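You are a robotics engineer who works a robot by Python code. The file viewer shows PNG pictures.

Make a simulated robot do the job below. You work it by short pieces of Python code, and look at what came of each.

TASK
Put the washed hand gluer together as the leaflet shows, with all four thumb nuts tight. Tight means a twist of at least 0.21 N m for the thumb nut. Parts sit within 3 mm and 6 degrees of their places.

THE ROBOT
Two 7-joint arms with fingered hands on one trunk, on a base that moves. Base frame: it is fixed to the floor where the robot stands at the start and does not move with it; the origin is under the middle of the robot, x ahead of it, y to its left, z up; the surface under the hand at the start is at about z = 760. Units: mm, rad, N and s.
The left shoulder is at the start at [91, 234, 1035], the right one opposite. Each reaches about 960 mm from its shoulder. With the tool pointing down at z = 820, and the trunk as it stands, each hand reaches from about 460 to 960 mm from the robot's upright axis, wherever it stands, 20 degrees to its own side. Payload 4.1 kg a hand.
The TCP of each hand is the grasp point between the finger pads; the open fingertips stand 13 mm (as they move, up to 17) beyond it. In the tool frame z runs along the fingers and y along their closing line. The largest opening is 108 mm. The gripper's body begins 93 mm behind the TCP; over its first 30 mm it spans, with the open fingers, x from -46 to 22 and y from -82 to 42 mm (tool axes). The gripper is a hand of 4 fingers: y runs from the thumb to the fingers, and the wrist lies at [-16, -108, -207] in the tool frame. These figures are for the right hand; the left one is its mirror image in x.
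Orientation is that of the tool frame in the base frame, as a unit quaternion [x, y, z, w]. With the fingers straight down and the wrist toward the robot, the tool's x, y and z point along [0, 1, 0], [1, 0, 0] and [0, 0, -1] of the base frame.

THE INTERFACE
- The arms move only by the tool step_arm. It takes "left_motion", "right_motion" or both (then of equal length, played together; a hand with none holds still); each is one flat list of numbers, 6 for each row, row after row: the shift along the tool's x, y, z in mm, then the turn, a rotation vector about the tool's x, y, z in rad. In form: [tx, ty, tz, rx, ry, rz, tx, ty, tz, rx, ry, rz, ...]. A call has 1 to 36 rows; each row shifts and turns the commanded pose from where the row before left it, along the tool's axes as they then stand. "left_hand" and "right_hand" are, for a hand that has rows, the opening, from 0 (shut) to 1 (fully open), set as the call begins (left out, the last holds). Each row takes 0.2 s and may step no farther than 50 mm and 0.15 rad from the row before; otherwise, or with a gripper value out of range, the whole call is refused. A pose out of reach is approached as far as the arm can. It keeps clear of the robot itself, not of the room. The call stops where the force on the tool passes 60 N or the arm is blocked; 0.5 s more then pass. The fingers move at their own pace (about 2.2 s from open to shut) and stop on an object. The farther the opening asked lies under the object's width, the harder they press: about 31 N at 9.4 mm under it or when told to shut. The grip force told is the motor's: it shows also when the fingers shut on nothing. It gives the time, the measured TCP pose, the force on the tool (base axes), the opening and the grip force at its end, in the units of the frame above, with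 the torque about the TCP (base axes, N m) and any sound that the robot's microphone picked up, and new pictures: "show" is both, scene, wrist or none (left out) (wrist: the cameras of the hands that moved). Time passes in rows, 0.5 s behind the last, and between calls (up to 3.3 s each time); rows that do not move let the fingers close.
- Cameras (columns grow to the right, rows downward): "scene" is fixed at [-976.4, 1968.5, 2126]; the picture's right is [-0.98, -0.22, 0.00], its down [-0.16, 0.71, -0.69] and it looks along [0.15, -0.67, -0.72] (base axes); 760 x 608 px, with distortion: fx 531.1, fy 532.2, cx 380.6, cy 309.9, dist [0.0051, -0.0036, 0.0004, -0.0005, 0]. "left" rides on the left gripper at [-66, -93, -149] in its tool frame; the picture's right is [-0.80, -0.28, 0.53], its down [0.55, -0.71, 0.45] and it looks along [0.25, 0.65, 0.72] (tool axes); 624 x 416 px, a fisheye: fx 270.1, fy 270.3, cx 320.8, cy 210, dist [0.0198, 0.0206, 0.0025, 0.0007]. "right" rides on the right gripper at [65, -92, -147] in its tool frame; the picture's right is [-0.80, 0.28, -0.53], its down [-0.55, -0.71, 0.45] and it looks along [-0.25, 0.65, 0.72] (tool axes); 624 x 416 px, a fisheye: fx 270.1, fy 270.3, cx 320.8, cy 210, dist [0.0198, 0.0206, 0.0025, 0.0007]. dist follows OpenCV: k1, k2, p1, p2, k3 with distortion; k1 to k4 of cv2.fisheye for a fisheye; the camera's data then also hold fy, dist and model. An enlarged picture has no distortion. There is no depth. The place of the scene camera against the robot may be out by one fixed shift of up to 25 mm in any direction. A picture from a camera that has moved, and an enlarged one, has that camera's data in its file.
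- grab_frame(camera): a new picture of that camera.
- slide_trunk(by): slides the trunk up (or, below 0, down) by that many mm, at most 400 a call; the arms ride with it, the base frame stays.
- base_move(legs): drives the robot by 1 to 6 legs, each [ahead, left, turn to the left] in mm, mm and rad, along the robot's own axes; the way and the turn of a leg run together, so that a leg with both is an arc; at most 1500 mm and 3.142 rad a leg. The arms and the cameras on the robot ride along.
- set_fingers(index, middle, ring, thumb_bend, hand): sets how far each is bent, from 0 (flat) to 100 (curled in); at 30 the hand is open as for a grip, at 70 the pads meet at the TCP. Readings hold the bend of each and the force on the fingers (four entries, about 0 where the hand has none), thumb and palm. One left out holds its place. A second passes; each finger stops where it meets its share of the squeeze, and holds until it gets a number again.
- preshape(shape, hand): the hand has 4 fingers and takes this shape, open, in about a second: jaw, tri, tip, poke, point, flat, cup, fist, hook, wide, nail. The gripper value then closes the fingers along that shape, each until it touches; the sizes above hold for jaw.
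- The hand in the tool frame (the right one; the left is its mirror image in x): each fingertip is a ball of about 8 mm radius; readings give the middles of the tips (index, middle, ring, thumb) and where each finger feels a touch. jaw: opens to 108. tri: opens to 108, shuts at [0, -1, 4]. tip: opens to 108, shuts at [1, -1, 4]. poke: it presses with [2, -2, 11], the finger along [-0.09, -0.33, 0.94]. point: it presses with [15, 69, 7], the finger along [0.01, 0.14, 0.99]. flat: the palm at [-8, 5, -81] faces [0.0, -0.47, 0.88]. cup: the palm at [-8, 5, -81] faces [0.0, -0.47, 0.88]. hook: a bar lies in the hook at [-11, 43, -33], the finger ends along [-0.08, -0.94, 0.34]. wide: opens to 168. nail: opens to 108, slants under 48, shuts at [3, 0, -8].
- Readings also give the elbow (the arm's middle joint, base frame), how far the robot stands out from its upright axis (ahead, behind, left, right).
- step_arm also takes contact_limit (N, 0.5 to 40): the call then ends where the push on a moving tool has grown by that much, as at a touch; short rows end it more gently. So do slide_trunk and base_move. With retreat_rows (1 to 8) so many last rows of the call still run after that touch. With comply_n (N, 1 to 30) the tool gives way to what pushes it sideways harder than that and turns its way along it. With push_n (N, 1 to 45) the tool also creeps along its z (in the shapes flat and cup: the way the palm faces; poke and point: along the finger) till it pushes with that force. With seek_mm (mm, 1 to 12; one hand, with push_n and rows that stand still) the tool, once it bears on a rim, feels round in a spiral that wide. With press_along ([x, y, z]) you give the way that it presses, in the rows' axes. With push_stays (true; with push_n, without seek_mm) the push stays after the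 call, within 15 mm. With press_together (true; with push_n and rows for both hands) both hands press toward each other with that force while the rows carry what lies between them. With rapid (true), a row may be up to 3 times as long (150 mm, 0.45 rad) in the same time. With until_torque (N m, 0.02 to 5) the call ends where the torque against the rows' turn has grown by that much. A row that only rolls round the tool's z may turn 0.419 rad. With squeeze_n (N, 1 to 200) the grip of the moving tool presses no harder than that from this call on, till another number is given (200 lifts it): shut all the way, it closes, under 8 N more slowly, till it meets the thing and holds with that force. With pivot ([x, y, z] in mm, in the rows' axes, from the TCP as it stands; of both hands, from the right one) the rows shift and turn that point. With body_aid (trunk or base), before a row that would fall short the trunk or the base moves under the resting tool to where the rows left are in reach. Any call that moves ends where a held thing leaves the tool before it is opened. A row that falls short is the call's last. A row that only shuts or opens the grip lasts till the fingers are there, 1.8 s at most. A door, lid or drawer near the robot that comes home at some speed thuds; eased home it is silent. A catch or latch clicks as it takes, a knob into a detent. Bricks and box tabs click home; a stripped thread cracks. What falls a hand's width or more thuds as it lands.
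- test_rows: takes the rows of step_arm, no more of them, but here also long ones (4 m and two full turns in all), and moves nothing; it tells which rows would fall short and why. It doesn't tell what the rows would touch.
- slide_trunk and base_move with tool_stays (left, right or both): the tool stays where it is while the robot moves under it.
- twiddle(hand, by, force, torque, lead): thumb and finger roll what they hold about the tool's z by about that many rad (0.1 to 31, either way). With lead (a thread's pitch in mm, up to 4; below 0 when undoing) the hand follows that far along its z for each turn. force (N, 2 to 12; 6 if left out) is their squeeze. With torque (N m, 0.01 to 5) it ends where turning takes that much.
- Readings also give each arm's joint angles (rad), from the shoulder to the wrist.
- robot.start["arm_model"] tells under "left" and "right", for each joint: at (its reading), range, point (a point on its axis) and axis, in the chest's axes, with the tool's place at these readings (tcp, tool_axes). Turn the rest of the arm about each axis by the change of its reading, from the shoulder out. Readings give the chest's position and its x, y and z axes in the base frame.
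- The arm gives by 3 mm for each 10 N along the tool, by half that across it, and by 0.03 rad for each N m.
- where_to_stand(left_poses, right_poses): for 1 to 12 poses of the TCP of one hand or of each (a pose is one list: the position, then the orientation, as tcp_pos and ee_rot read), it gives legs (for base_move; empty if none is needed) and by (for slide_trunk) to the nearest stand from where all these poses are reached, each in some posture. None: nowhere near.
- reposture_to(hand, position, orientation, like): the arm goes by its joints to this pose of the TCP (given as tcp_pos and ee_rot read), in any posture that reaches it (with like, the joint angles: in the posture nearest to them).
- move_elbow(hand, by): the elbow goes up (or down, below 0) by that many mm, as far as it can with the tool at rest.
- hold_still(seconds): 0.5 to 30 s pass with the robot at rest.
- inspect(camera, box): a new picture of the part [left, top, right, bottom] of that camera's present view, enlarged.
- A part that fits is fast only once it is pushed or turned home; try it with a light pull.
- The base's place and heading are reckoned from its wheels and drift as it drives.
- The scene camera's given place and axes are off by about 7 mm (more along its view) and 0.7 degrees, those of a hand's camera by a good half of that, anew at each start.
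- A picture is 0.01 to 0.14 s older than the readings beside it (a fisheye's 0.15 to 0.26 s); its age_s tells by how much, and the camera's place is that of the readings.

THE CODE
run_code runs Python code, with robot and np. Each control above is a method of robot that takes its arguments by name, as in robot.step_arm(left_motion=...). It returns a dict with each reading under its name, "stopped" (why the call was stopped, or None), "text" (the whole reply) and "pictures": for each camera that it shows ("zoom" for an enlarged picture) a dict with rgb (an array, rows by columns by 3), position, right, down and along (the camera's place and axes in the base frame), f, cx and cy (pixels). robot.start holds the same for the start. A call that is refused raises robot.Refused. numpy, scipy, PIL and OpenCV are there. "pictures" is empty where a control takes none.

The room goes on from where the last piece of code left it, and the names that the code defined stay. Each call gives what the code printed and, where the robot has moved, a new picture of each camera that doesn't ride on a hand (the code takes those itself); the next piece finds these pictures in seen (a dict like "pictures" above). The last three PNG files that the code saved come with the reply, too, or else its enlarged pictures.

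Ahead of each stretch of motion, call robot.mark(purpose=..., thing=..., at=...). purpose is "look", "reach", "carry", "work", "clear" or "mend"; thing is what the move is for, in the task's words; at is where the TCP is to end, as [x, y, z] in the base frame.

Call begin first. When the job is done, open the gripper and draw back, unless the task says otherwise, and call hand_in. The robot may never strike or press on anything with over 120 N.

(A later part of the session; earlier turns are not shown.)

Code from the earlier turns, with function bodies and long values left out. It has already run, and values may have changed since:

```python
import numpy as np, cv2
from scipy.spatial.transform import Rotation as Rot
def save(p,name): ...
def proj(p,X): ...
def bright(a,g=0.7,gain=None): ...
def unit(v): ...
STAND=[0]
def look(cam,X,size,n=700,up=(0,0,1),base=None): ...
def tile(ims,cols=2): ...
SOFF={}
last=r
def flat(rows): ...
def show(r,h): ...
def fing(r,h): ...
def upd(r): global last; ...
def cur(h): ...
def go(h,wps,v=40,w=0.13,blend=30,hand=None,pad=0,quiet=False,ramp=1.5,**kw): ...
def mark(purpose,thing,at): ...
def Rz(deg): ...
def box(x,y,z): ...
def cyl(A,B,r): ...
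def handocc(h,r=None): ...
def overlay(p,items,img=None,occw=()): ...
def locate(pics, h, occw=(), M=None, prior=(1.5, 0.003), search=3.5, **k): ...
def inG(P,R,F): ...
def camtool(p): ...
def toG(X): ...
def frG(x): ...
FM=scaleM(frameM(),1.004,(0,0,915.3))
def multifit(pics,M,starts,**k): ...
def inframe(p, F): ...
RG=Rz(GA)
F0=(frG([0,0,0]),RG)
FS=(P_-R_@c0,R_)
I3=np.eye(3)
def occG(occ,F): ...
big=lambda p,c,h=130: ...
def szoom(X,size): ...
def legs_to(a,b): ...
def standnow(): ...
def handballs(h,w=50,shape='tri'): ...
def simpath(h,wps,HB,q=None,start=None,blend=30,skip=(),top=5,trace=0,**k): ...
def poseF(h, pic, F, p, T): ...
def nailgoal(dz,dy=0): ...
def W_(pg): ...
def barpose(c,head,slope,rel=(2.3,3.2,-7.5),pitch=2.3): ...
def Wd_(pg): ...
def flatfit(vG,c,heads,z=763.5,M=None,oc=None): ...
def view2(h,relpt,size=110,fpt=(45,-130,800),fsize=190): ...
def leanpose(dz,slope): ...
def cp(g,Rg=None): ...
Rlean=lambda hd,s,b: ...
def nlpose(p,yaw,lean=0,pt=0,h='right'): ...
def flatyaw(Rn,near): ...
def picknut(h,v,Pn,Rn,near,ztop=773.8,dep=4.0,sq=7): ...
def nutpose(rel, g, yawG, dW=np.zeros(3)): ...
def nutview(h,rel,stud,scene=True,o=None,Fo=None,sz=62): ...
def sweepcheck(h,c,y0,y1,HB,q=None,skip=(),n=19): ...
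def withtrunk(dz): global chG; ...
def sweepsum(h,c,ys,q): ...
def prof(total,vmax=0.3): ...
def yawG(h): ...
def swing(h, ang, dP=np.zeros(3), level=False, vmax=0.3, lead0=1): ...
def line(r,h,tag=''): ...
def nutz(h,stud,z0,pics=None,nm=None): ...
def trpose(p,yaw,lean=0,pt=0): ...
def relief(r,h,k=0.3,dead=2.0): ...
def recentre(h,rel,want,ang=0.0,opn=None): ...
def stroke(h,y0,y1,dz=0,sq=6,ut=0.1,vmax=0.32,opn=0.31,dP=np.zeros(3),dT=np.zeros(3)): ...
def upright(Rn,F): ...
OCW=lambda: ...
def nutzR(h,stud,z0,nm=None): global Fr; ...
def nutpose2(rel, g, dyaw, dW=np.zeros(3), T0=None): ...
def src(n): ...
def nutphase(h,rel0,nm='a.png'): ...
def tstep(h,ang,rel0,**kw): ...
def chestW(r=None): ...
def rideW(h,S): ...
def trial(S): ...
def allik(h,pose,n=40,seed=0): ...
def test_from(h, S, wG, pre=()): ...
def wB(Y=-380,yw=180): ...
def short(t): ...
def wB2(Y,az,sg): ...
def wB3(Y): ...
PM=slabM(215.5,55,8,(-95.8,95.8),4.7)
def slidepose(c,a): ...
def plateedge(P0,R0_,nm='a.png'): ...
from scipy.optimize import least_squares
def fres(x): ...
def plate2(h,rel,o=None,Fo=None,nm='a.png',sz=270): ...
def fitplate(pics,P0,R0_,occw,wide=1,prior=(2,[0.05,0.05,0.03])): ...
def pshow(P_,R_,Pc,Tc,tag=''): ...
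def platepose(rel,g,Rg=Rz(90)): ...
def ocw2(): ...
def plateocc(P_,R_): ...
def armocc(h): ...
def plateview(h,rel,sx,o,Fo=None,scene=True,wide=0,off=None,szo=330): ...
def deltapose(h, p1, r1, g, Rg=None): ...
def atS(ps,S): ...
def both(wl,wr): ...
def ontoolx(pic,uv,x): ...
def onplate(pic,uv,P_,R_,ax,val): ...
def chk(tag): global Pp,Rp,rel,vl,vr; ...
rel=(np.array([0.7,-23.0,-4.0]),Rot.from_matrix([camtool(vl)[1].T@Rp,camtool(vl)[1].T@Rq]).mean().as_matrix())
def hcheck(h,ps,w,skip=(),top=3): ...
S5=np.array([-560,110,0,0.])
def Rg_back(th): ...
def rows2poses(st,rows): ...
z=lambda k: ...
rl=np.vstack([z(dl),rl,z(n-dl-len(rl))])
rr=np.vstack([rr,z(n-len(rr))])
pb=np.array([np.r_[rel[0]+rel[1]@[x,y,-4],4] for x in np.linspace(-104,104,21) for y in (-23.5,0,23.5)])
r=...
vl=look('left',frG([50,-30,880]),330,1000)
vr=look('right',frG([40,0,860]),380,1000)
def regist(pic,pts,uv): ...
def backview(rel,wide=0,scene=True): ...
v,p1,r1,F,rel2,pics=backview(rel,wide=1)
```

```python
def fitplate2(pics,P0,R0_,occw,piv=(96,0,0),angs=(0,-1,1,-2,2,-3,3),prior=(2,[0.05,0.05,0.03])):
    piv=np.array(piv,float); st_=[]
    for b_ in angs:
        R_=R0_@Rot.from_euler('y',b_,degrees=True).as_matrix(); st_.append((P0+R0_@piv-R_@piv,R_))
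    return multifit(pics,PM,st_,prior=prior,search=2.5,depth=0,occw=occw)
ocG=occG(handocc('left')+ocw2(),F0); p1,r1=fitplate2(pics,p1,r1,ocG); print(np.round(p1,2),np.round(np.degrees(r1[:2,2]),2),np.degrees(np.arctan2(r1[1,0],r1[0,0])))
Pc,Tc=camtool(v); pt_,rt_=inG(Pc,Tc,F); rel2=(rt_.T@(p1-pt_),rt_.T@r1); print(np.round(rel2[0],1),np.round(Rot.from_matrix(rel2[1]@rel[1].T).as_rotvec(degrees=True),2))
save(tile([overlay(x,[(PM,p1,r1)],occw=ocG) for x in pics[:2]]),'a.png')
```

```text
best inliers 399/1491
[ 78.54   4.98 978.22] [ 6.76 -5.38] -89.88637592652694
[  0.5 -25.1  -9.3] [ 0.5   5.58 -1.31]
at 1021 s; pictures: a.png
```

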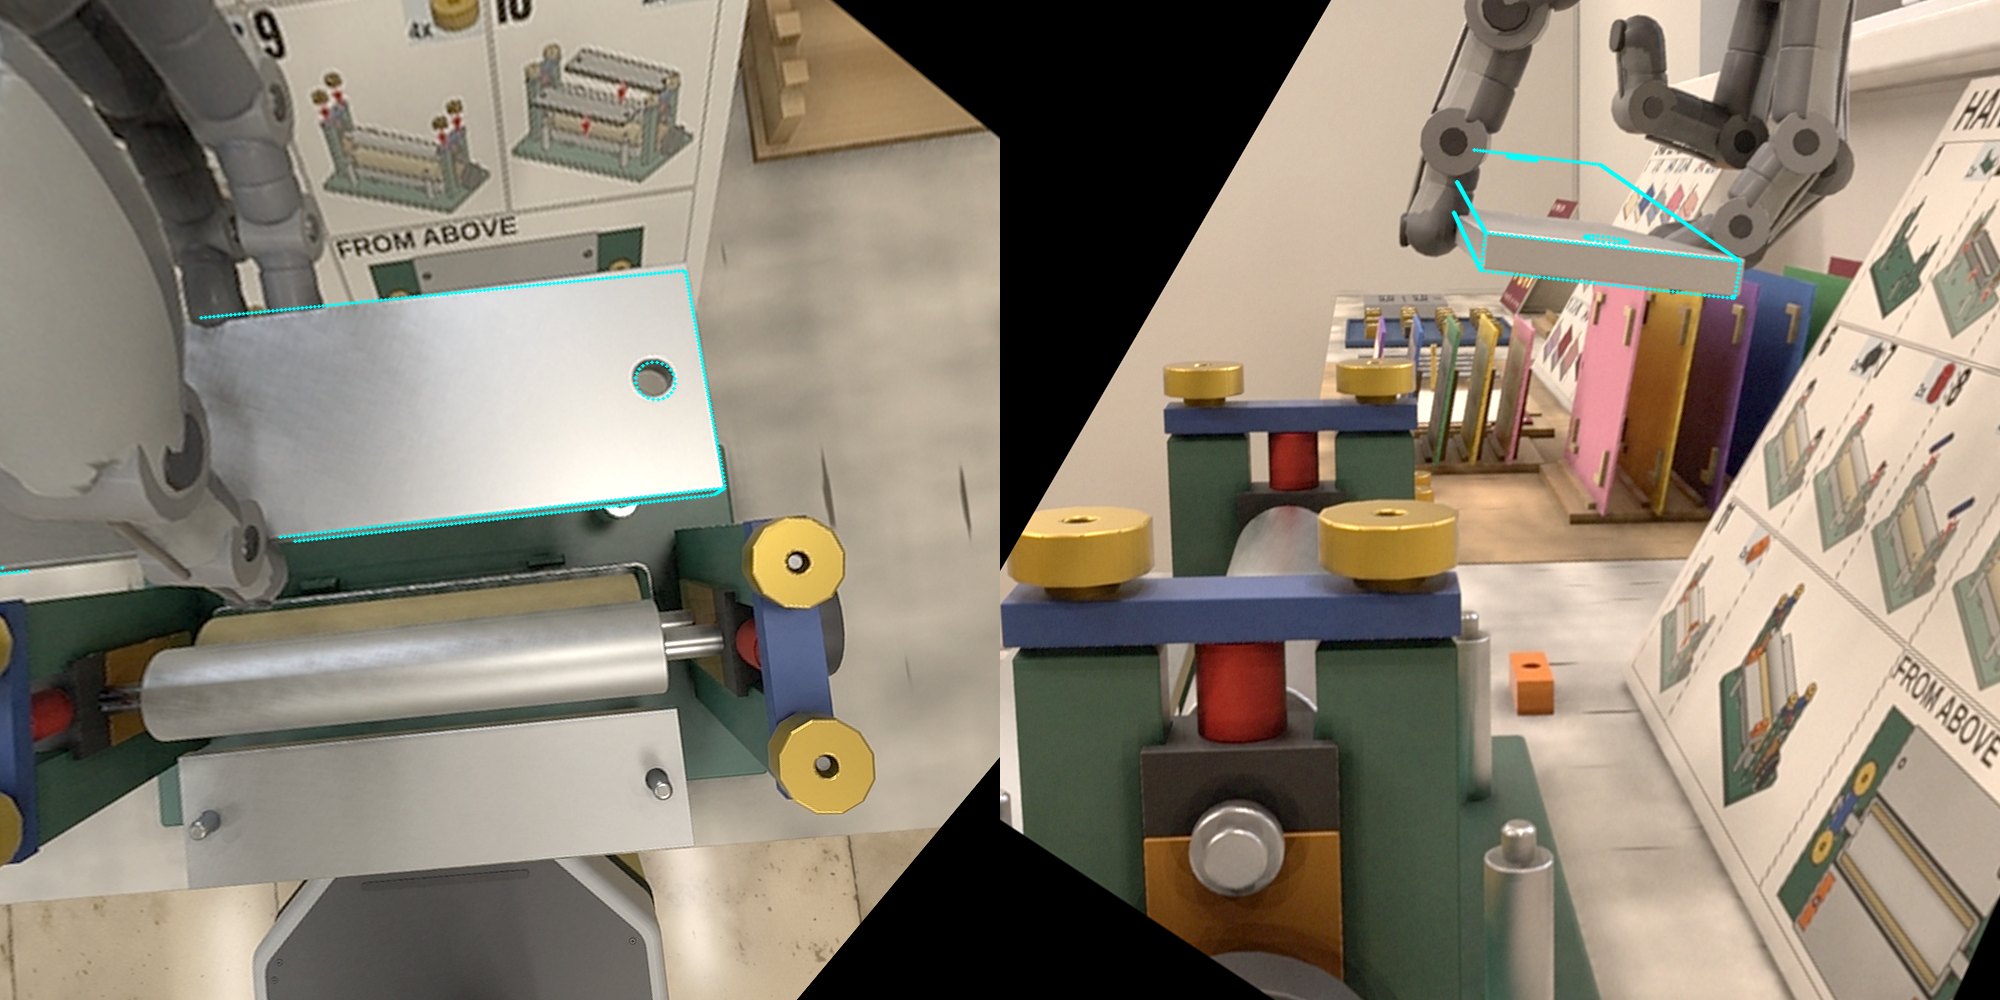

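```python
p1=np.array([78.8,3.5,968.5]); r1=Rg_back(6.8)
g1=deltapose('left',p1,r1,[78,0,890],Rg_back(6.5)); g2=deltapose('left',p1,r1,[66,0,857],Rg_back(6.5))
simpath('left',[g1,g2],np.vstack([handballs('left',100,'tri')[30:],pb]),blend=15,skip=('plateL',),top=4)
mark('carry','grey plate (back)',deltapose('left',p1,r1,[58.8,0,839],Rg_back(4))[0])
r=go('left',[g1,g2],v=13,w=0.03,blend=15,ramp=2.5,pad=1); fing(r,'left')
vl=look('left',frG([35,-60,850]),230,1000); vr=look('right',frG([55,-60,850]),150,1000); sS=inframe(szoom(frG([50,40,850]),220),FS)
save(bright(vl['rgb']),'a.png'); save(bright(vr['rgb']),'b.png'); save(bright(sS['rgb']),'c.png')
```

```text
clear [(3.1, 'steel', 5, [88, 0, 851]), (13.9, 'pin+1+1', 30, [88, 0, 851]), (15.0, 'pin+1-1', 87, [88, 0, 851]), (16.2, 'nLB', 29, [101, 1, 910])] margin 0.59 err 0.0 [ 1.77  0.41 -1.47  1.22 -1.74  1.29 -1.88]
t 1023.5 left P [508.3 -26.  854.7] yaw 7.85 z-axis [-0.168, -0.044, -0.985] w 53.5 grip 17.9 F [0.1, 0.0, -2.5] M [-0.01, -0.05, -0.03] | stopped: None
   > left joints allow a turn about the tool's z of: [0.873, -1.396]
   rows 13 err [ 0.89  1.4  -1.31] [ 4.1 -1.5 -0.2]
   tips [[-9.3, 7.3, -0.3], [11.1, 9.5, -3.4], [27.1, -8.5, -59.8], [6.6, -57.5, 1.9]] ff [9.1, 9.2, 0.1, 0.1, 17.8, 0.0] bend [72.0, 72.0, 95.0, 37.0] q [1.777, 0.415, -1.47, 1.237, -1.742, 1.295, -1.868]
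at 1024 s; pictures: scene, a.png, b.png, c.png
```

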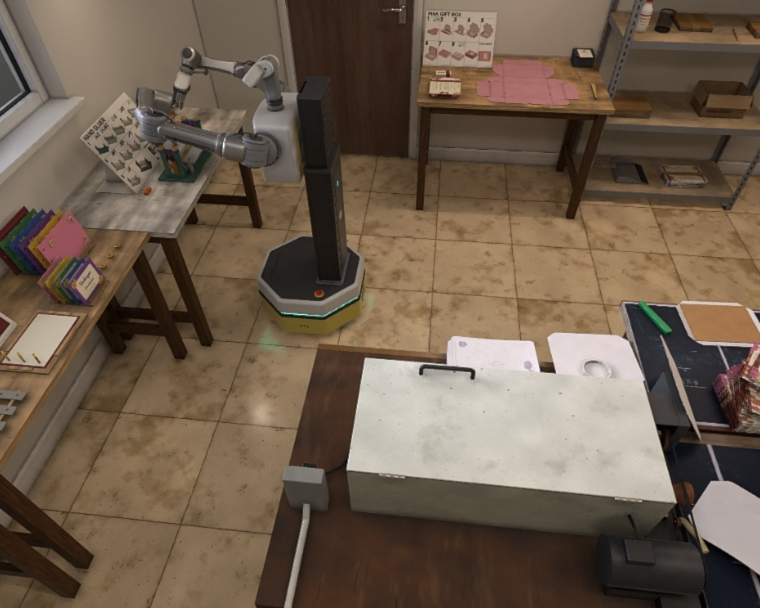

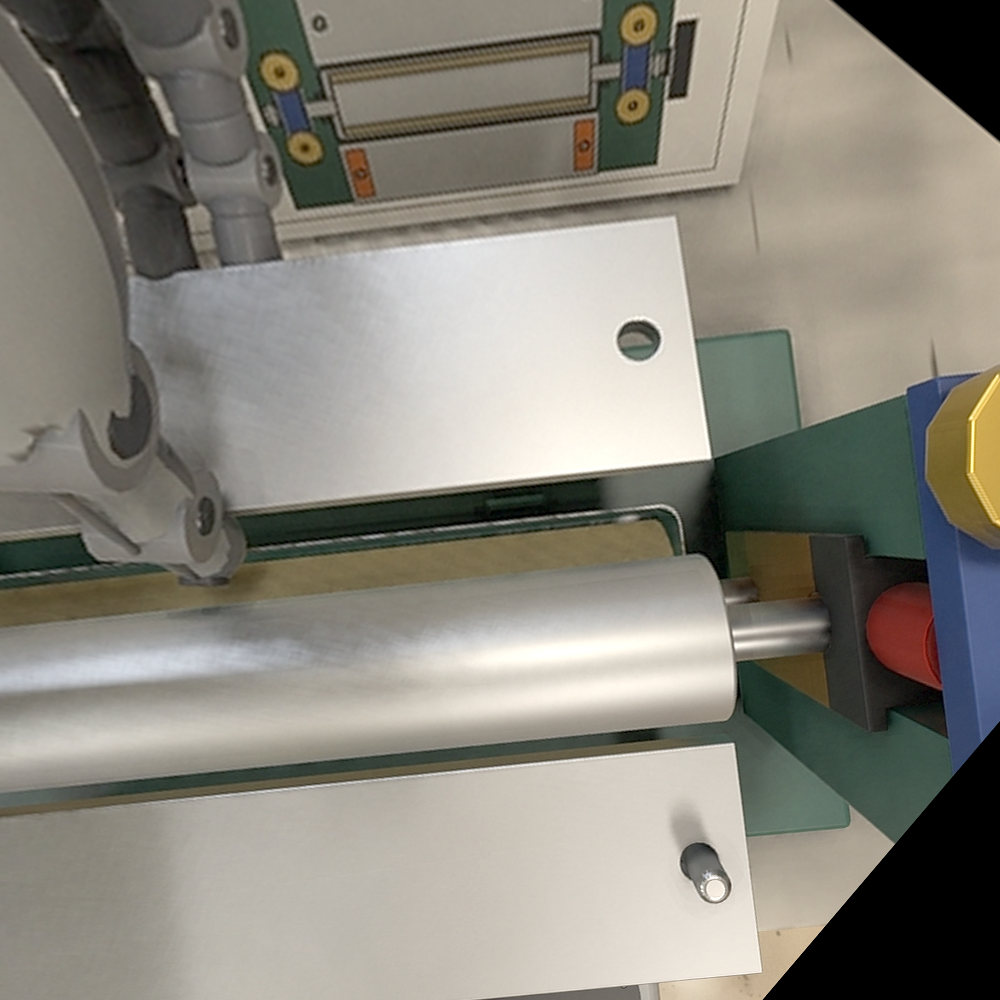

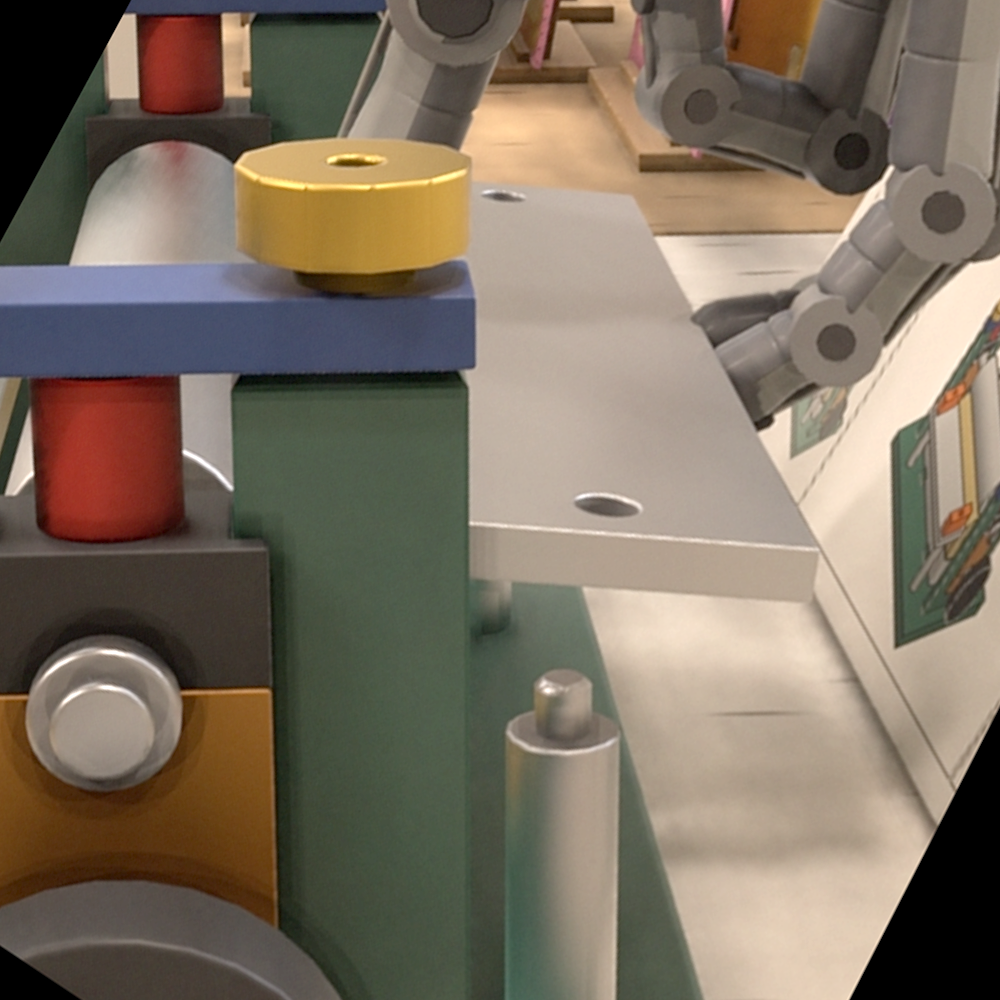

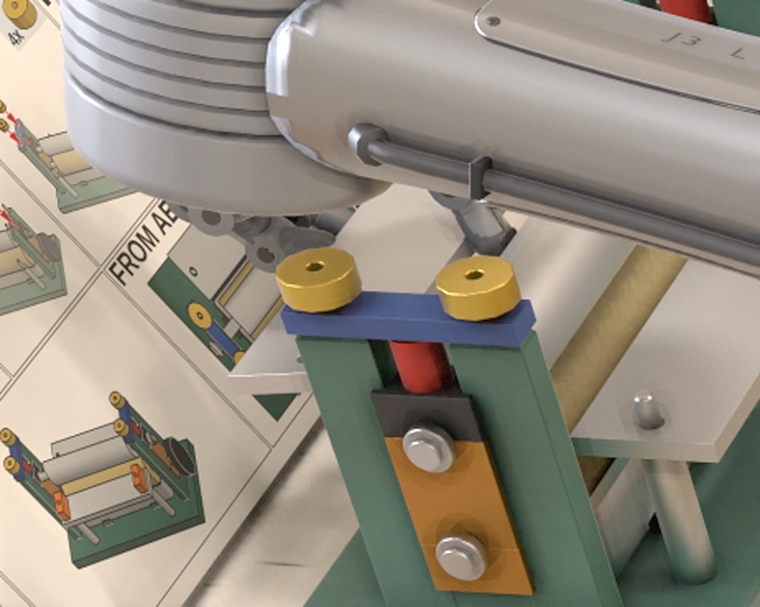

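```python
def frameR(P0,R0_,a):
    aw=look('right',frG([10,-100,850]),220,1000)
    return locate([aw,a],'right',occw=ocw2()+plateocc(P0,R0_)+handocc('left')+[cyl(frG([0,-180,812]),frG([0,-162,812]),30)],prior=(2,0.002),search=3,depth=2,quiet=True)
PT={'hR':(95.8,0,0),'hL':(-95.8,0,0),'oR':(107.7,27.5,0),'oRb':(107.7,27.5,-8),'oL':(-107.7,27.5,0),'oLb':(-107.7,27.5,-8),'iR':(107.7,-27.5,0)}
def solveback(vl,vr,sS,oL,oR,oS,refL,p0,r0,edgesL=()):
    Fo=frameR(frG(p0),RG@r0,vr); aG=inframe(vr,Fo); lG=inframe(vl,(F0[0]+RG@[-2,-1.3,1.5],F0[1]))
    def pose(x): return p0+x[:3],Rot.from_rotvec(x[3:6]).as_matrix()@r0
    def cl(x,X): return Rz(x[9])@(np.array(X,float)-[0,-60,840])+[0,-60,840]+x[6:9]
    def f(x):
        p,R=pose(x); e=[]
        for k,uv in oR.items(): e+=list(proj(aG,p+R@PT[k])[0]-uv)
        for k,uv in oL.items(): e+=list(proj(lG,cl(x,p+R@PT[k]))[0]-uv)
        for k,uv in oS.items(): e+=list((proj(sS,p+R@PT[k])[0]-uv)*1.0)
        for X,uv in refL: e+=list(proj(lG,cl(x,X))[0]-uv)
        for y,uv in edgesL:
            A,B=proj(lG,np.array([cl(x,p+R@[100,y,0]),cl(x,p+R@[0,y,0])])); d=unit(B-A); e.append(d[0]*(uv[1]-A[1])-d[1]*(uv[0]-A[0]))
        return np.r_[e,x[6:9]*0.5,x[9]*4]
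    so=least_squares(f,np.zeros(10),loss='soft_l1',f_scale=2); p,R=pose(so.x); print('res',np.round(so.fun,1)); print('L cam shift',np.round(so.x[6:],2),'R frame',np.round(Fo[0]+Fo[1]@[0,0,840]-frG([0,0,840]),1),'pin in R pic',np.round(proj(aG,[58.8,-95.8,837])[0],1))
    print('plate',np.round(p,2),'tilt',np.round(np.degrees(R[:2,2]),2),'yaw %.2f'%np.degrees(np.arctan2(R[1,0],R[0,0])),'\n hole foot - pin top: R',np.round(p+R@[95.8,0,-8]-[58.8,-95.8,837],2),'L',np.round(p+R@[-95.8,0,-8]-[58.8,95.8,837],2))
    save(overlay(aG,[(FM,np.zeros(3),I3),(PM,p,R)]),'d.png'); return p,R
refL=[((-58.8,-95.8,849),(714,888)),((-31.3,-107.7,836),(735,743)),((-86.3,-107.7,836),(761,973)),((-58.8,-95.8,836),(698,860))]
p1,r1=solveback(vl,vr,sS,dict(hR=(638,340),oR=(677,216),iR=(711,458)),dict(hR=(608,505),hL=(503,196),oR=(817,549),oRb=(809,602),oL=(633,197)),dict(oL=(229,376),oLb=(236,394)),refL,np.array([66,0,857.]),Rg_back(6.5),edgesL=[(-27.5,(245,508)),(27.5,(150,280))])
```

```text
res [-0.3 -0.9 -0.6  2.7  0.1 -0.6 -0.3  1.3 -3.4  1.1  0.5  0.1 -1.6  1.2  0.4 -1.2 -4.7 -3.7 -2.7 -2.4 -0.5  0.4 -0.4  1.4  0.2 -2.3  1.4  1.4 -0.2 -1.   1.2
 -0.9 -1.9 -0. ]
L cam shift [ 2.48 -1.81 -3.73 -0.01] R frame [ 1.8 -0.3 -0.6] pin in R pic [559.6 674.7]
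plate [ 65.69   4.8  860.83] tilt [ 6.14 -0.27] yaw -89.96 
 hole foot - pin top: R [ 6.09  4.84 15.42] L [ 5.96  4.83 16.33]
at 1024 s; pictures: d.png
```

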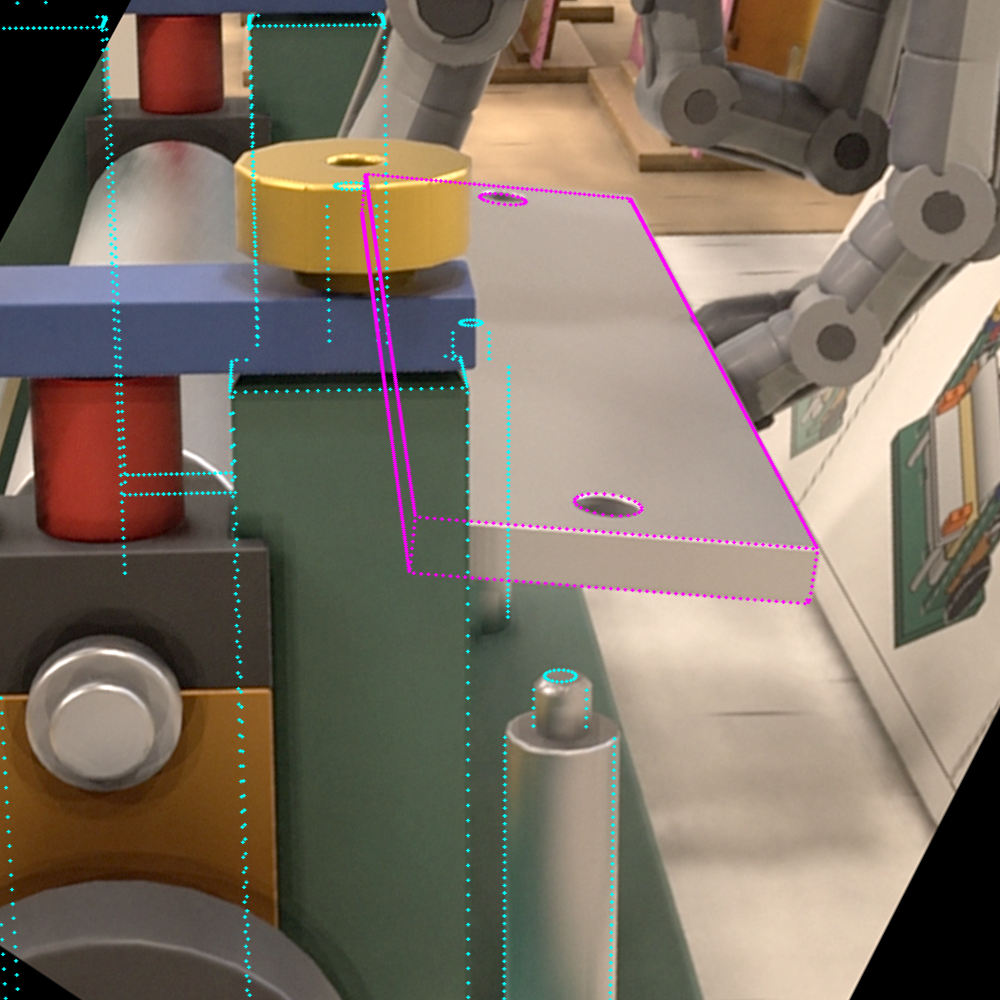

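```python
h='left'; g=deltapose('left',p1,r1,[59.8,0,848.5],Rg_back(6.3)); ga=deltapose('left',p1,r1,[62.5,0.5,850.5],Rg_back(6.3))
r=go('left',[ga,g],v=3.5,w=0.02,blend=2,ramp=1.5,pad=1,contact_limit=4); fing(r,'left')
vl=look('left',frG([30,-60,845]),230,1000); vr=look('right',frG([55,-60,845]),130,1000); sS=inframe(szoom(frG([50,40,845]),220),FS)
save(bright(vl['rgb']),'a.png'); save(bright(vr['rgb']),'b.png'); save(bright(sS['rgb']),'c.png')
```

```text
t 1025.1 left P [504.1 -32.6 841.8] yaw 7.79 z-axis [-0.177, -0.054, -0.983] w 53.3 grip 18.9 F [0.2, 0.6, -2.0] M [-0.02, -0.08, 0.02] | stopped: None
   > left joints allow a turn about the tool's z of: [0.873, -1.396]
   rows 7 err [ 1.22 -1.13 -0.51] [-5.5  7.2  1.4]
   tips [[-9.3, 7.3, -0.3], [11.1, 9.5, -3.4], [27.1, -8.5, -59.8], [6.6, -57.5, 1.9]] ff [9.4, 9.4, 0.0, 0.0, 19.2, 0.0] bend [71.0, 72.0, 95.0, 37.0] q [1.763, 0.403, -1.475, 1.246, -1.751, 1.283, -1.843]
at 1025 s; pictures: scene, a.png, b.png, c.png
```

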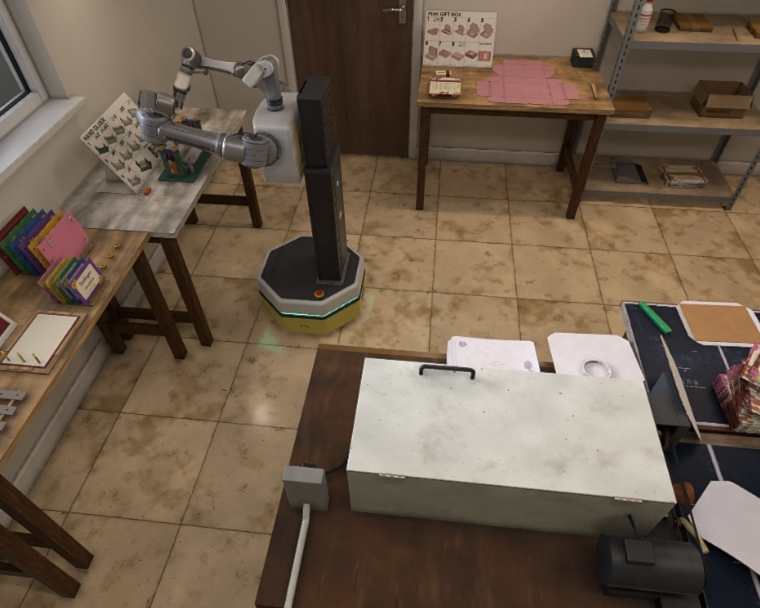

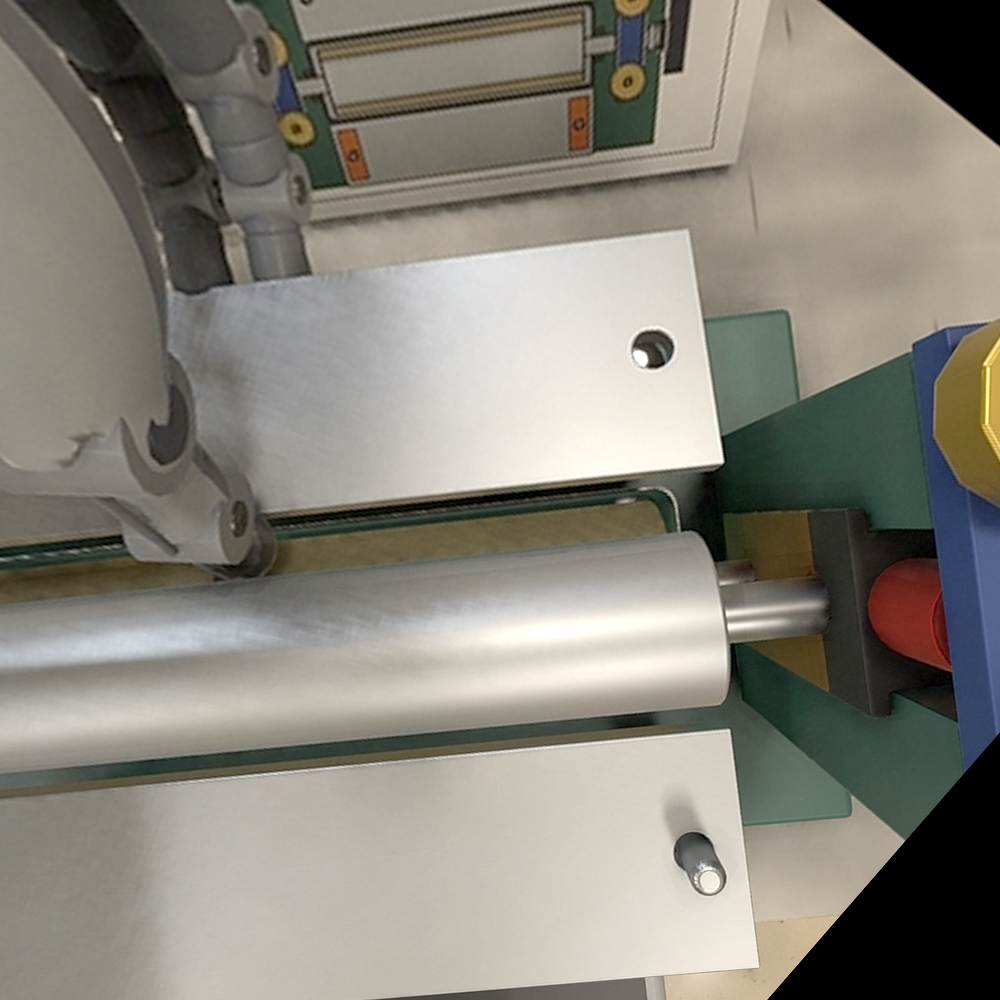

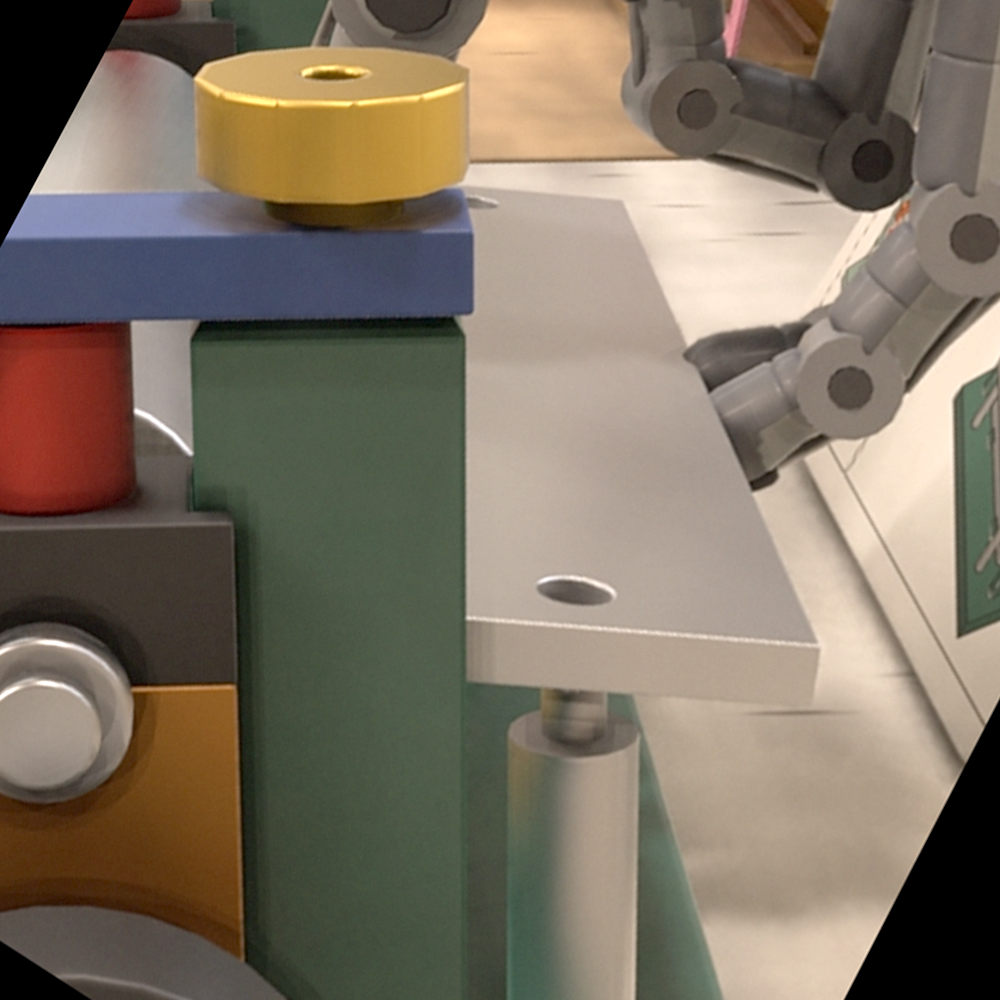

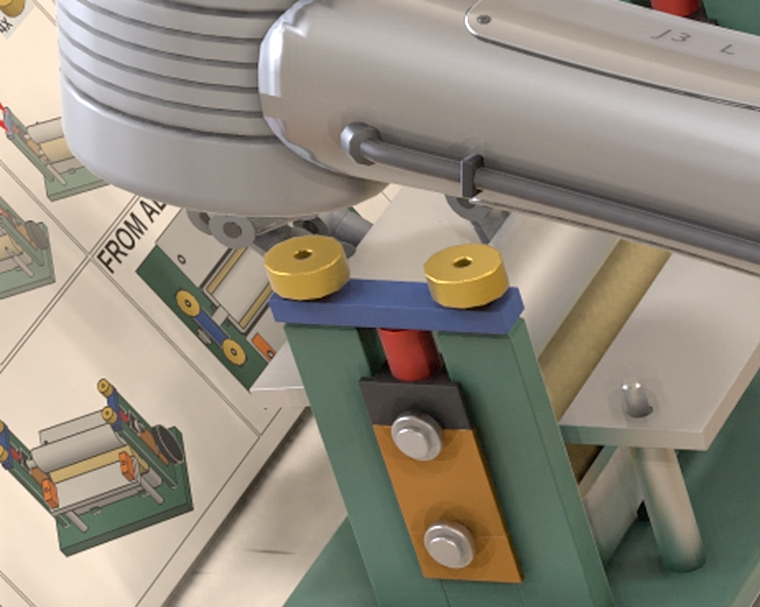

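```python
refL=[((-58.8,-95.8,849),(709,880)),((-31.3,-107.7,836),(731,729)),((-86.3,-107.7,836),(758,967)),((-58.8,-95.8,836),(693,850))]
print(PT)
print(np.round(p1,2)); print(np.round(r1,3))
p0_=np.array([59.8,0,848.5]); 
p2,r2=solveback(vl,vr,sS,{'hR':(653,348),'oR':(690,230),'iR':(722,463)},{'hR':(577,590),'oR':(819,645),'oRb':(813,703),'oL':(623,200),'hL':(472,202)},{'oL':(250,389),'oLb':(255,406)},refL,p0_,Rg_back(6.3))
save(vl['rgb'],'e.png'); save(vr['rgb'],'f.png')
```

```text
{'hR': (95.8, 0, 0), 'hL': (-95.8, 0, 0), 'oR': (107.7, 27.5, 0), 'oRb': (107.7, 27.5, -8), 'oL': (-107.7, 27.5, 0), 'oLb': (-107.7, 27.5, -8), 'iR': (107.7, -27.5, 0)}
[ 65.69   4.8  860.83]
[[ 0.    0.99  0.11]
 [-1.    0.   -0.01]
 [-0.01 -0.11  0.99]]
res [ 0.4 -0.1  0.7 -2.4 -2.5  2.6 -1.8  0.2  0.5  1.3 -0.3  0.7 -0.5 -0.3  0.3 -1.4 -4.  -2.9 -0.2 -0.8 -1.  -0.1  0.7  1.6 -0.2 -1.5  1.1  1.2  1.6  0.1 -1.4
 -1.5]
L cam shift [ 3.26  0.14 -2.8  -0.38] R frame [ 2.   0.2 -1. ] pin in R pic [570.8 667.6]
plate [ 59.49  -0.95 847.28] tilt [5.83 0.05] yaw -90.05 
 hole foot - pin top: R [-0.2  -0.96  2.42] L [-0.04 -0.96  2.22]
at 1025 s; pictures: d.png, e.png, f.png
```

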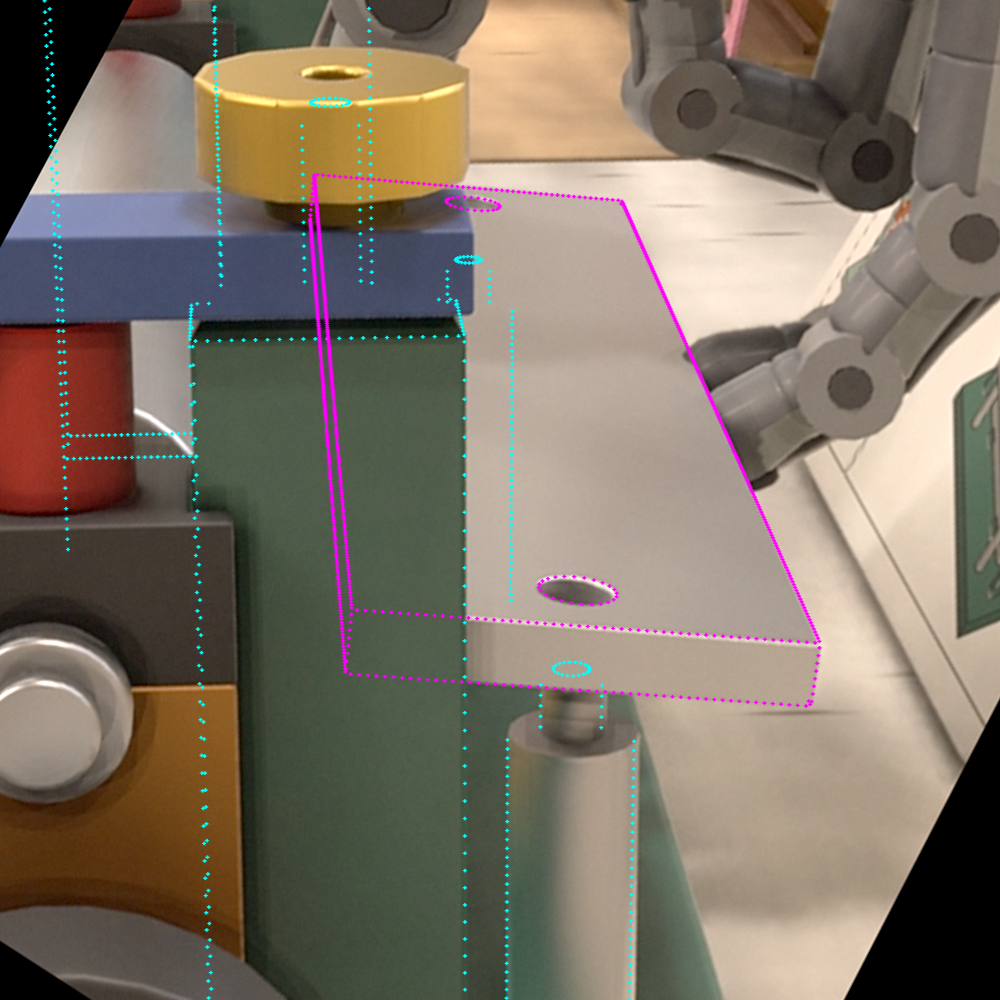

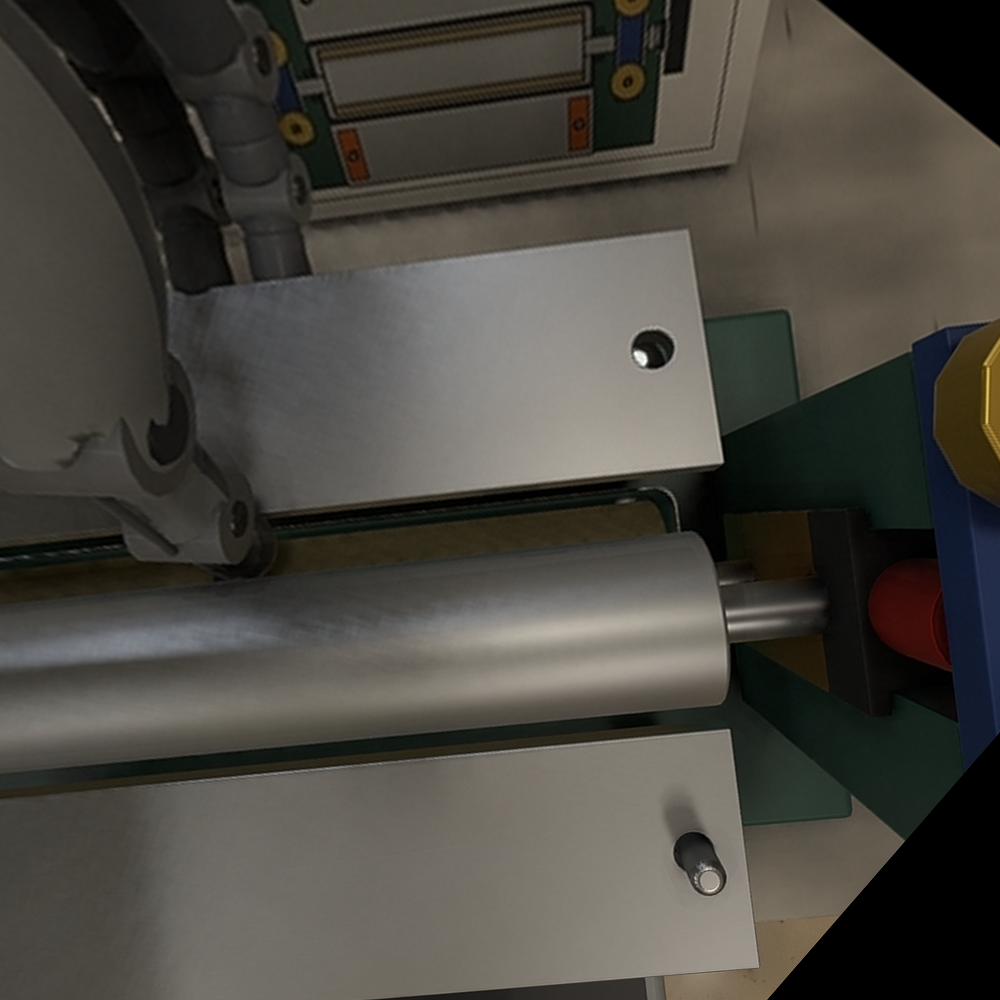

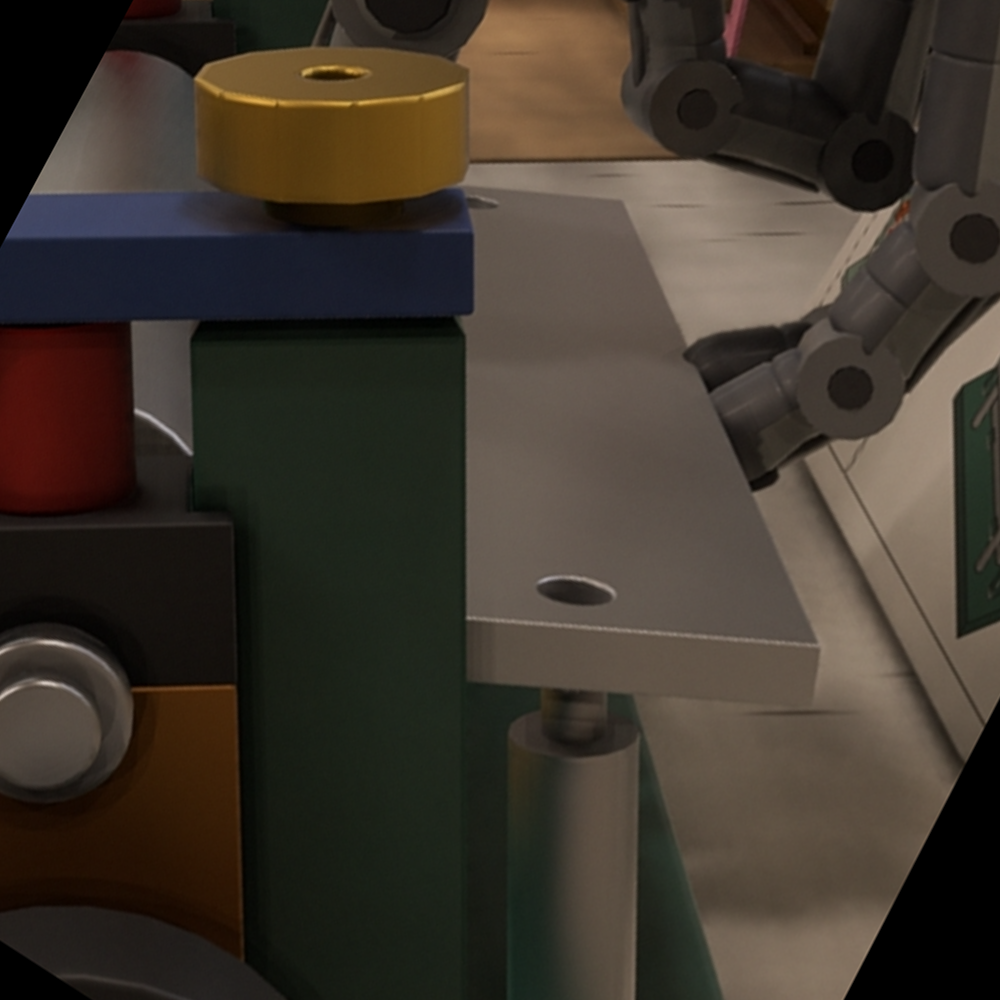

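```python
lG=inframe(vl,(F0[0]+RG@[-2,-1.3,1.5],F0[1]))
xs=np.array([3.26,0.14,-2.8,-0.38])
cl=lambda X: Rz(xs[3])@(np.array(X,float)-[0,-60,840])+[0,-60,840]+xs[:3]
print('pin top',proj(lG,cl([58.8,-95.8,837]))[0],'hole top',proj(lG,cl(p2+r2@[95.8,0,0]))[0],'hole foot',proj(lG,cl(p2+r2@[95.8,0,-8]))[0])
print('dY',proj(lG,cl([58.8,-94.8,837]))[0]-proj(lG,cl([58.8,-95.8,837]))[0],'dX',proj(lG,cl([59.8,-95.8,837]))[0]-proj(lG,cl([58.8,-95.8,837]))[0])
im=vl['rgb'][300:400,600:700]
save(cv2.resize(im,(900,900),interpolation=cv2.INTER_CUBIC),'d.png')
im=vl['rgb'][820:920,650:750]
save(cv2.resize(im,(900,900),interpolation=cv2.INTER_CUBIC),'e.png')
show(last,'left') if isinstance(last,dict) else None
```

```text
pin top [641.68 362.36] hole top [652.74 348.67] hole foot [647.38 360.41]
dY [-4.13  0.46] dX [-0.44 -4.07]
t 1025.1 left P [504.1 -32.6 841.8] yaw 7.79 z-axis [-0.177, -0.054, -0.983] w 53.3 grip 18.9 F [0.2, 0.6, -2.0] M [-0.02, -0.08, 0.02] | stopped: None
   > left joints allow a turn about the tool's z of: [0.873, -1.396]
at 1025 s; pictures: d.png, e.png
```

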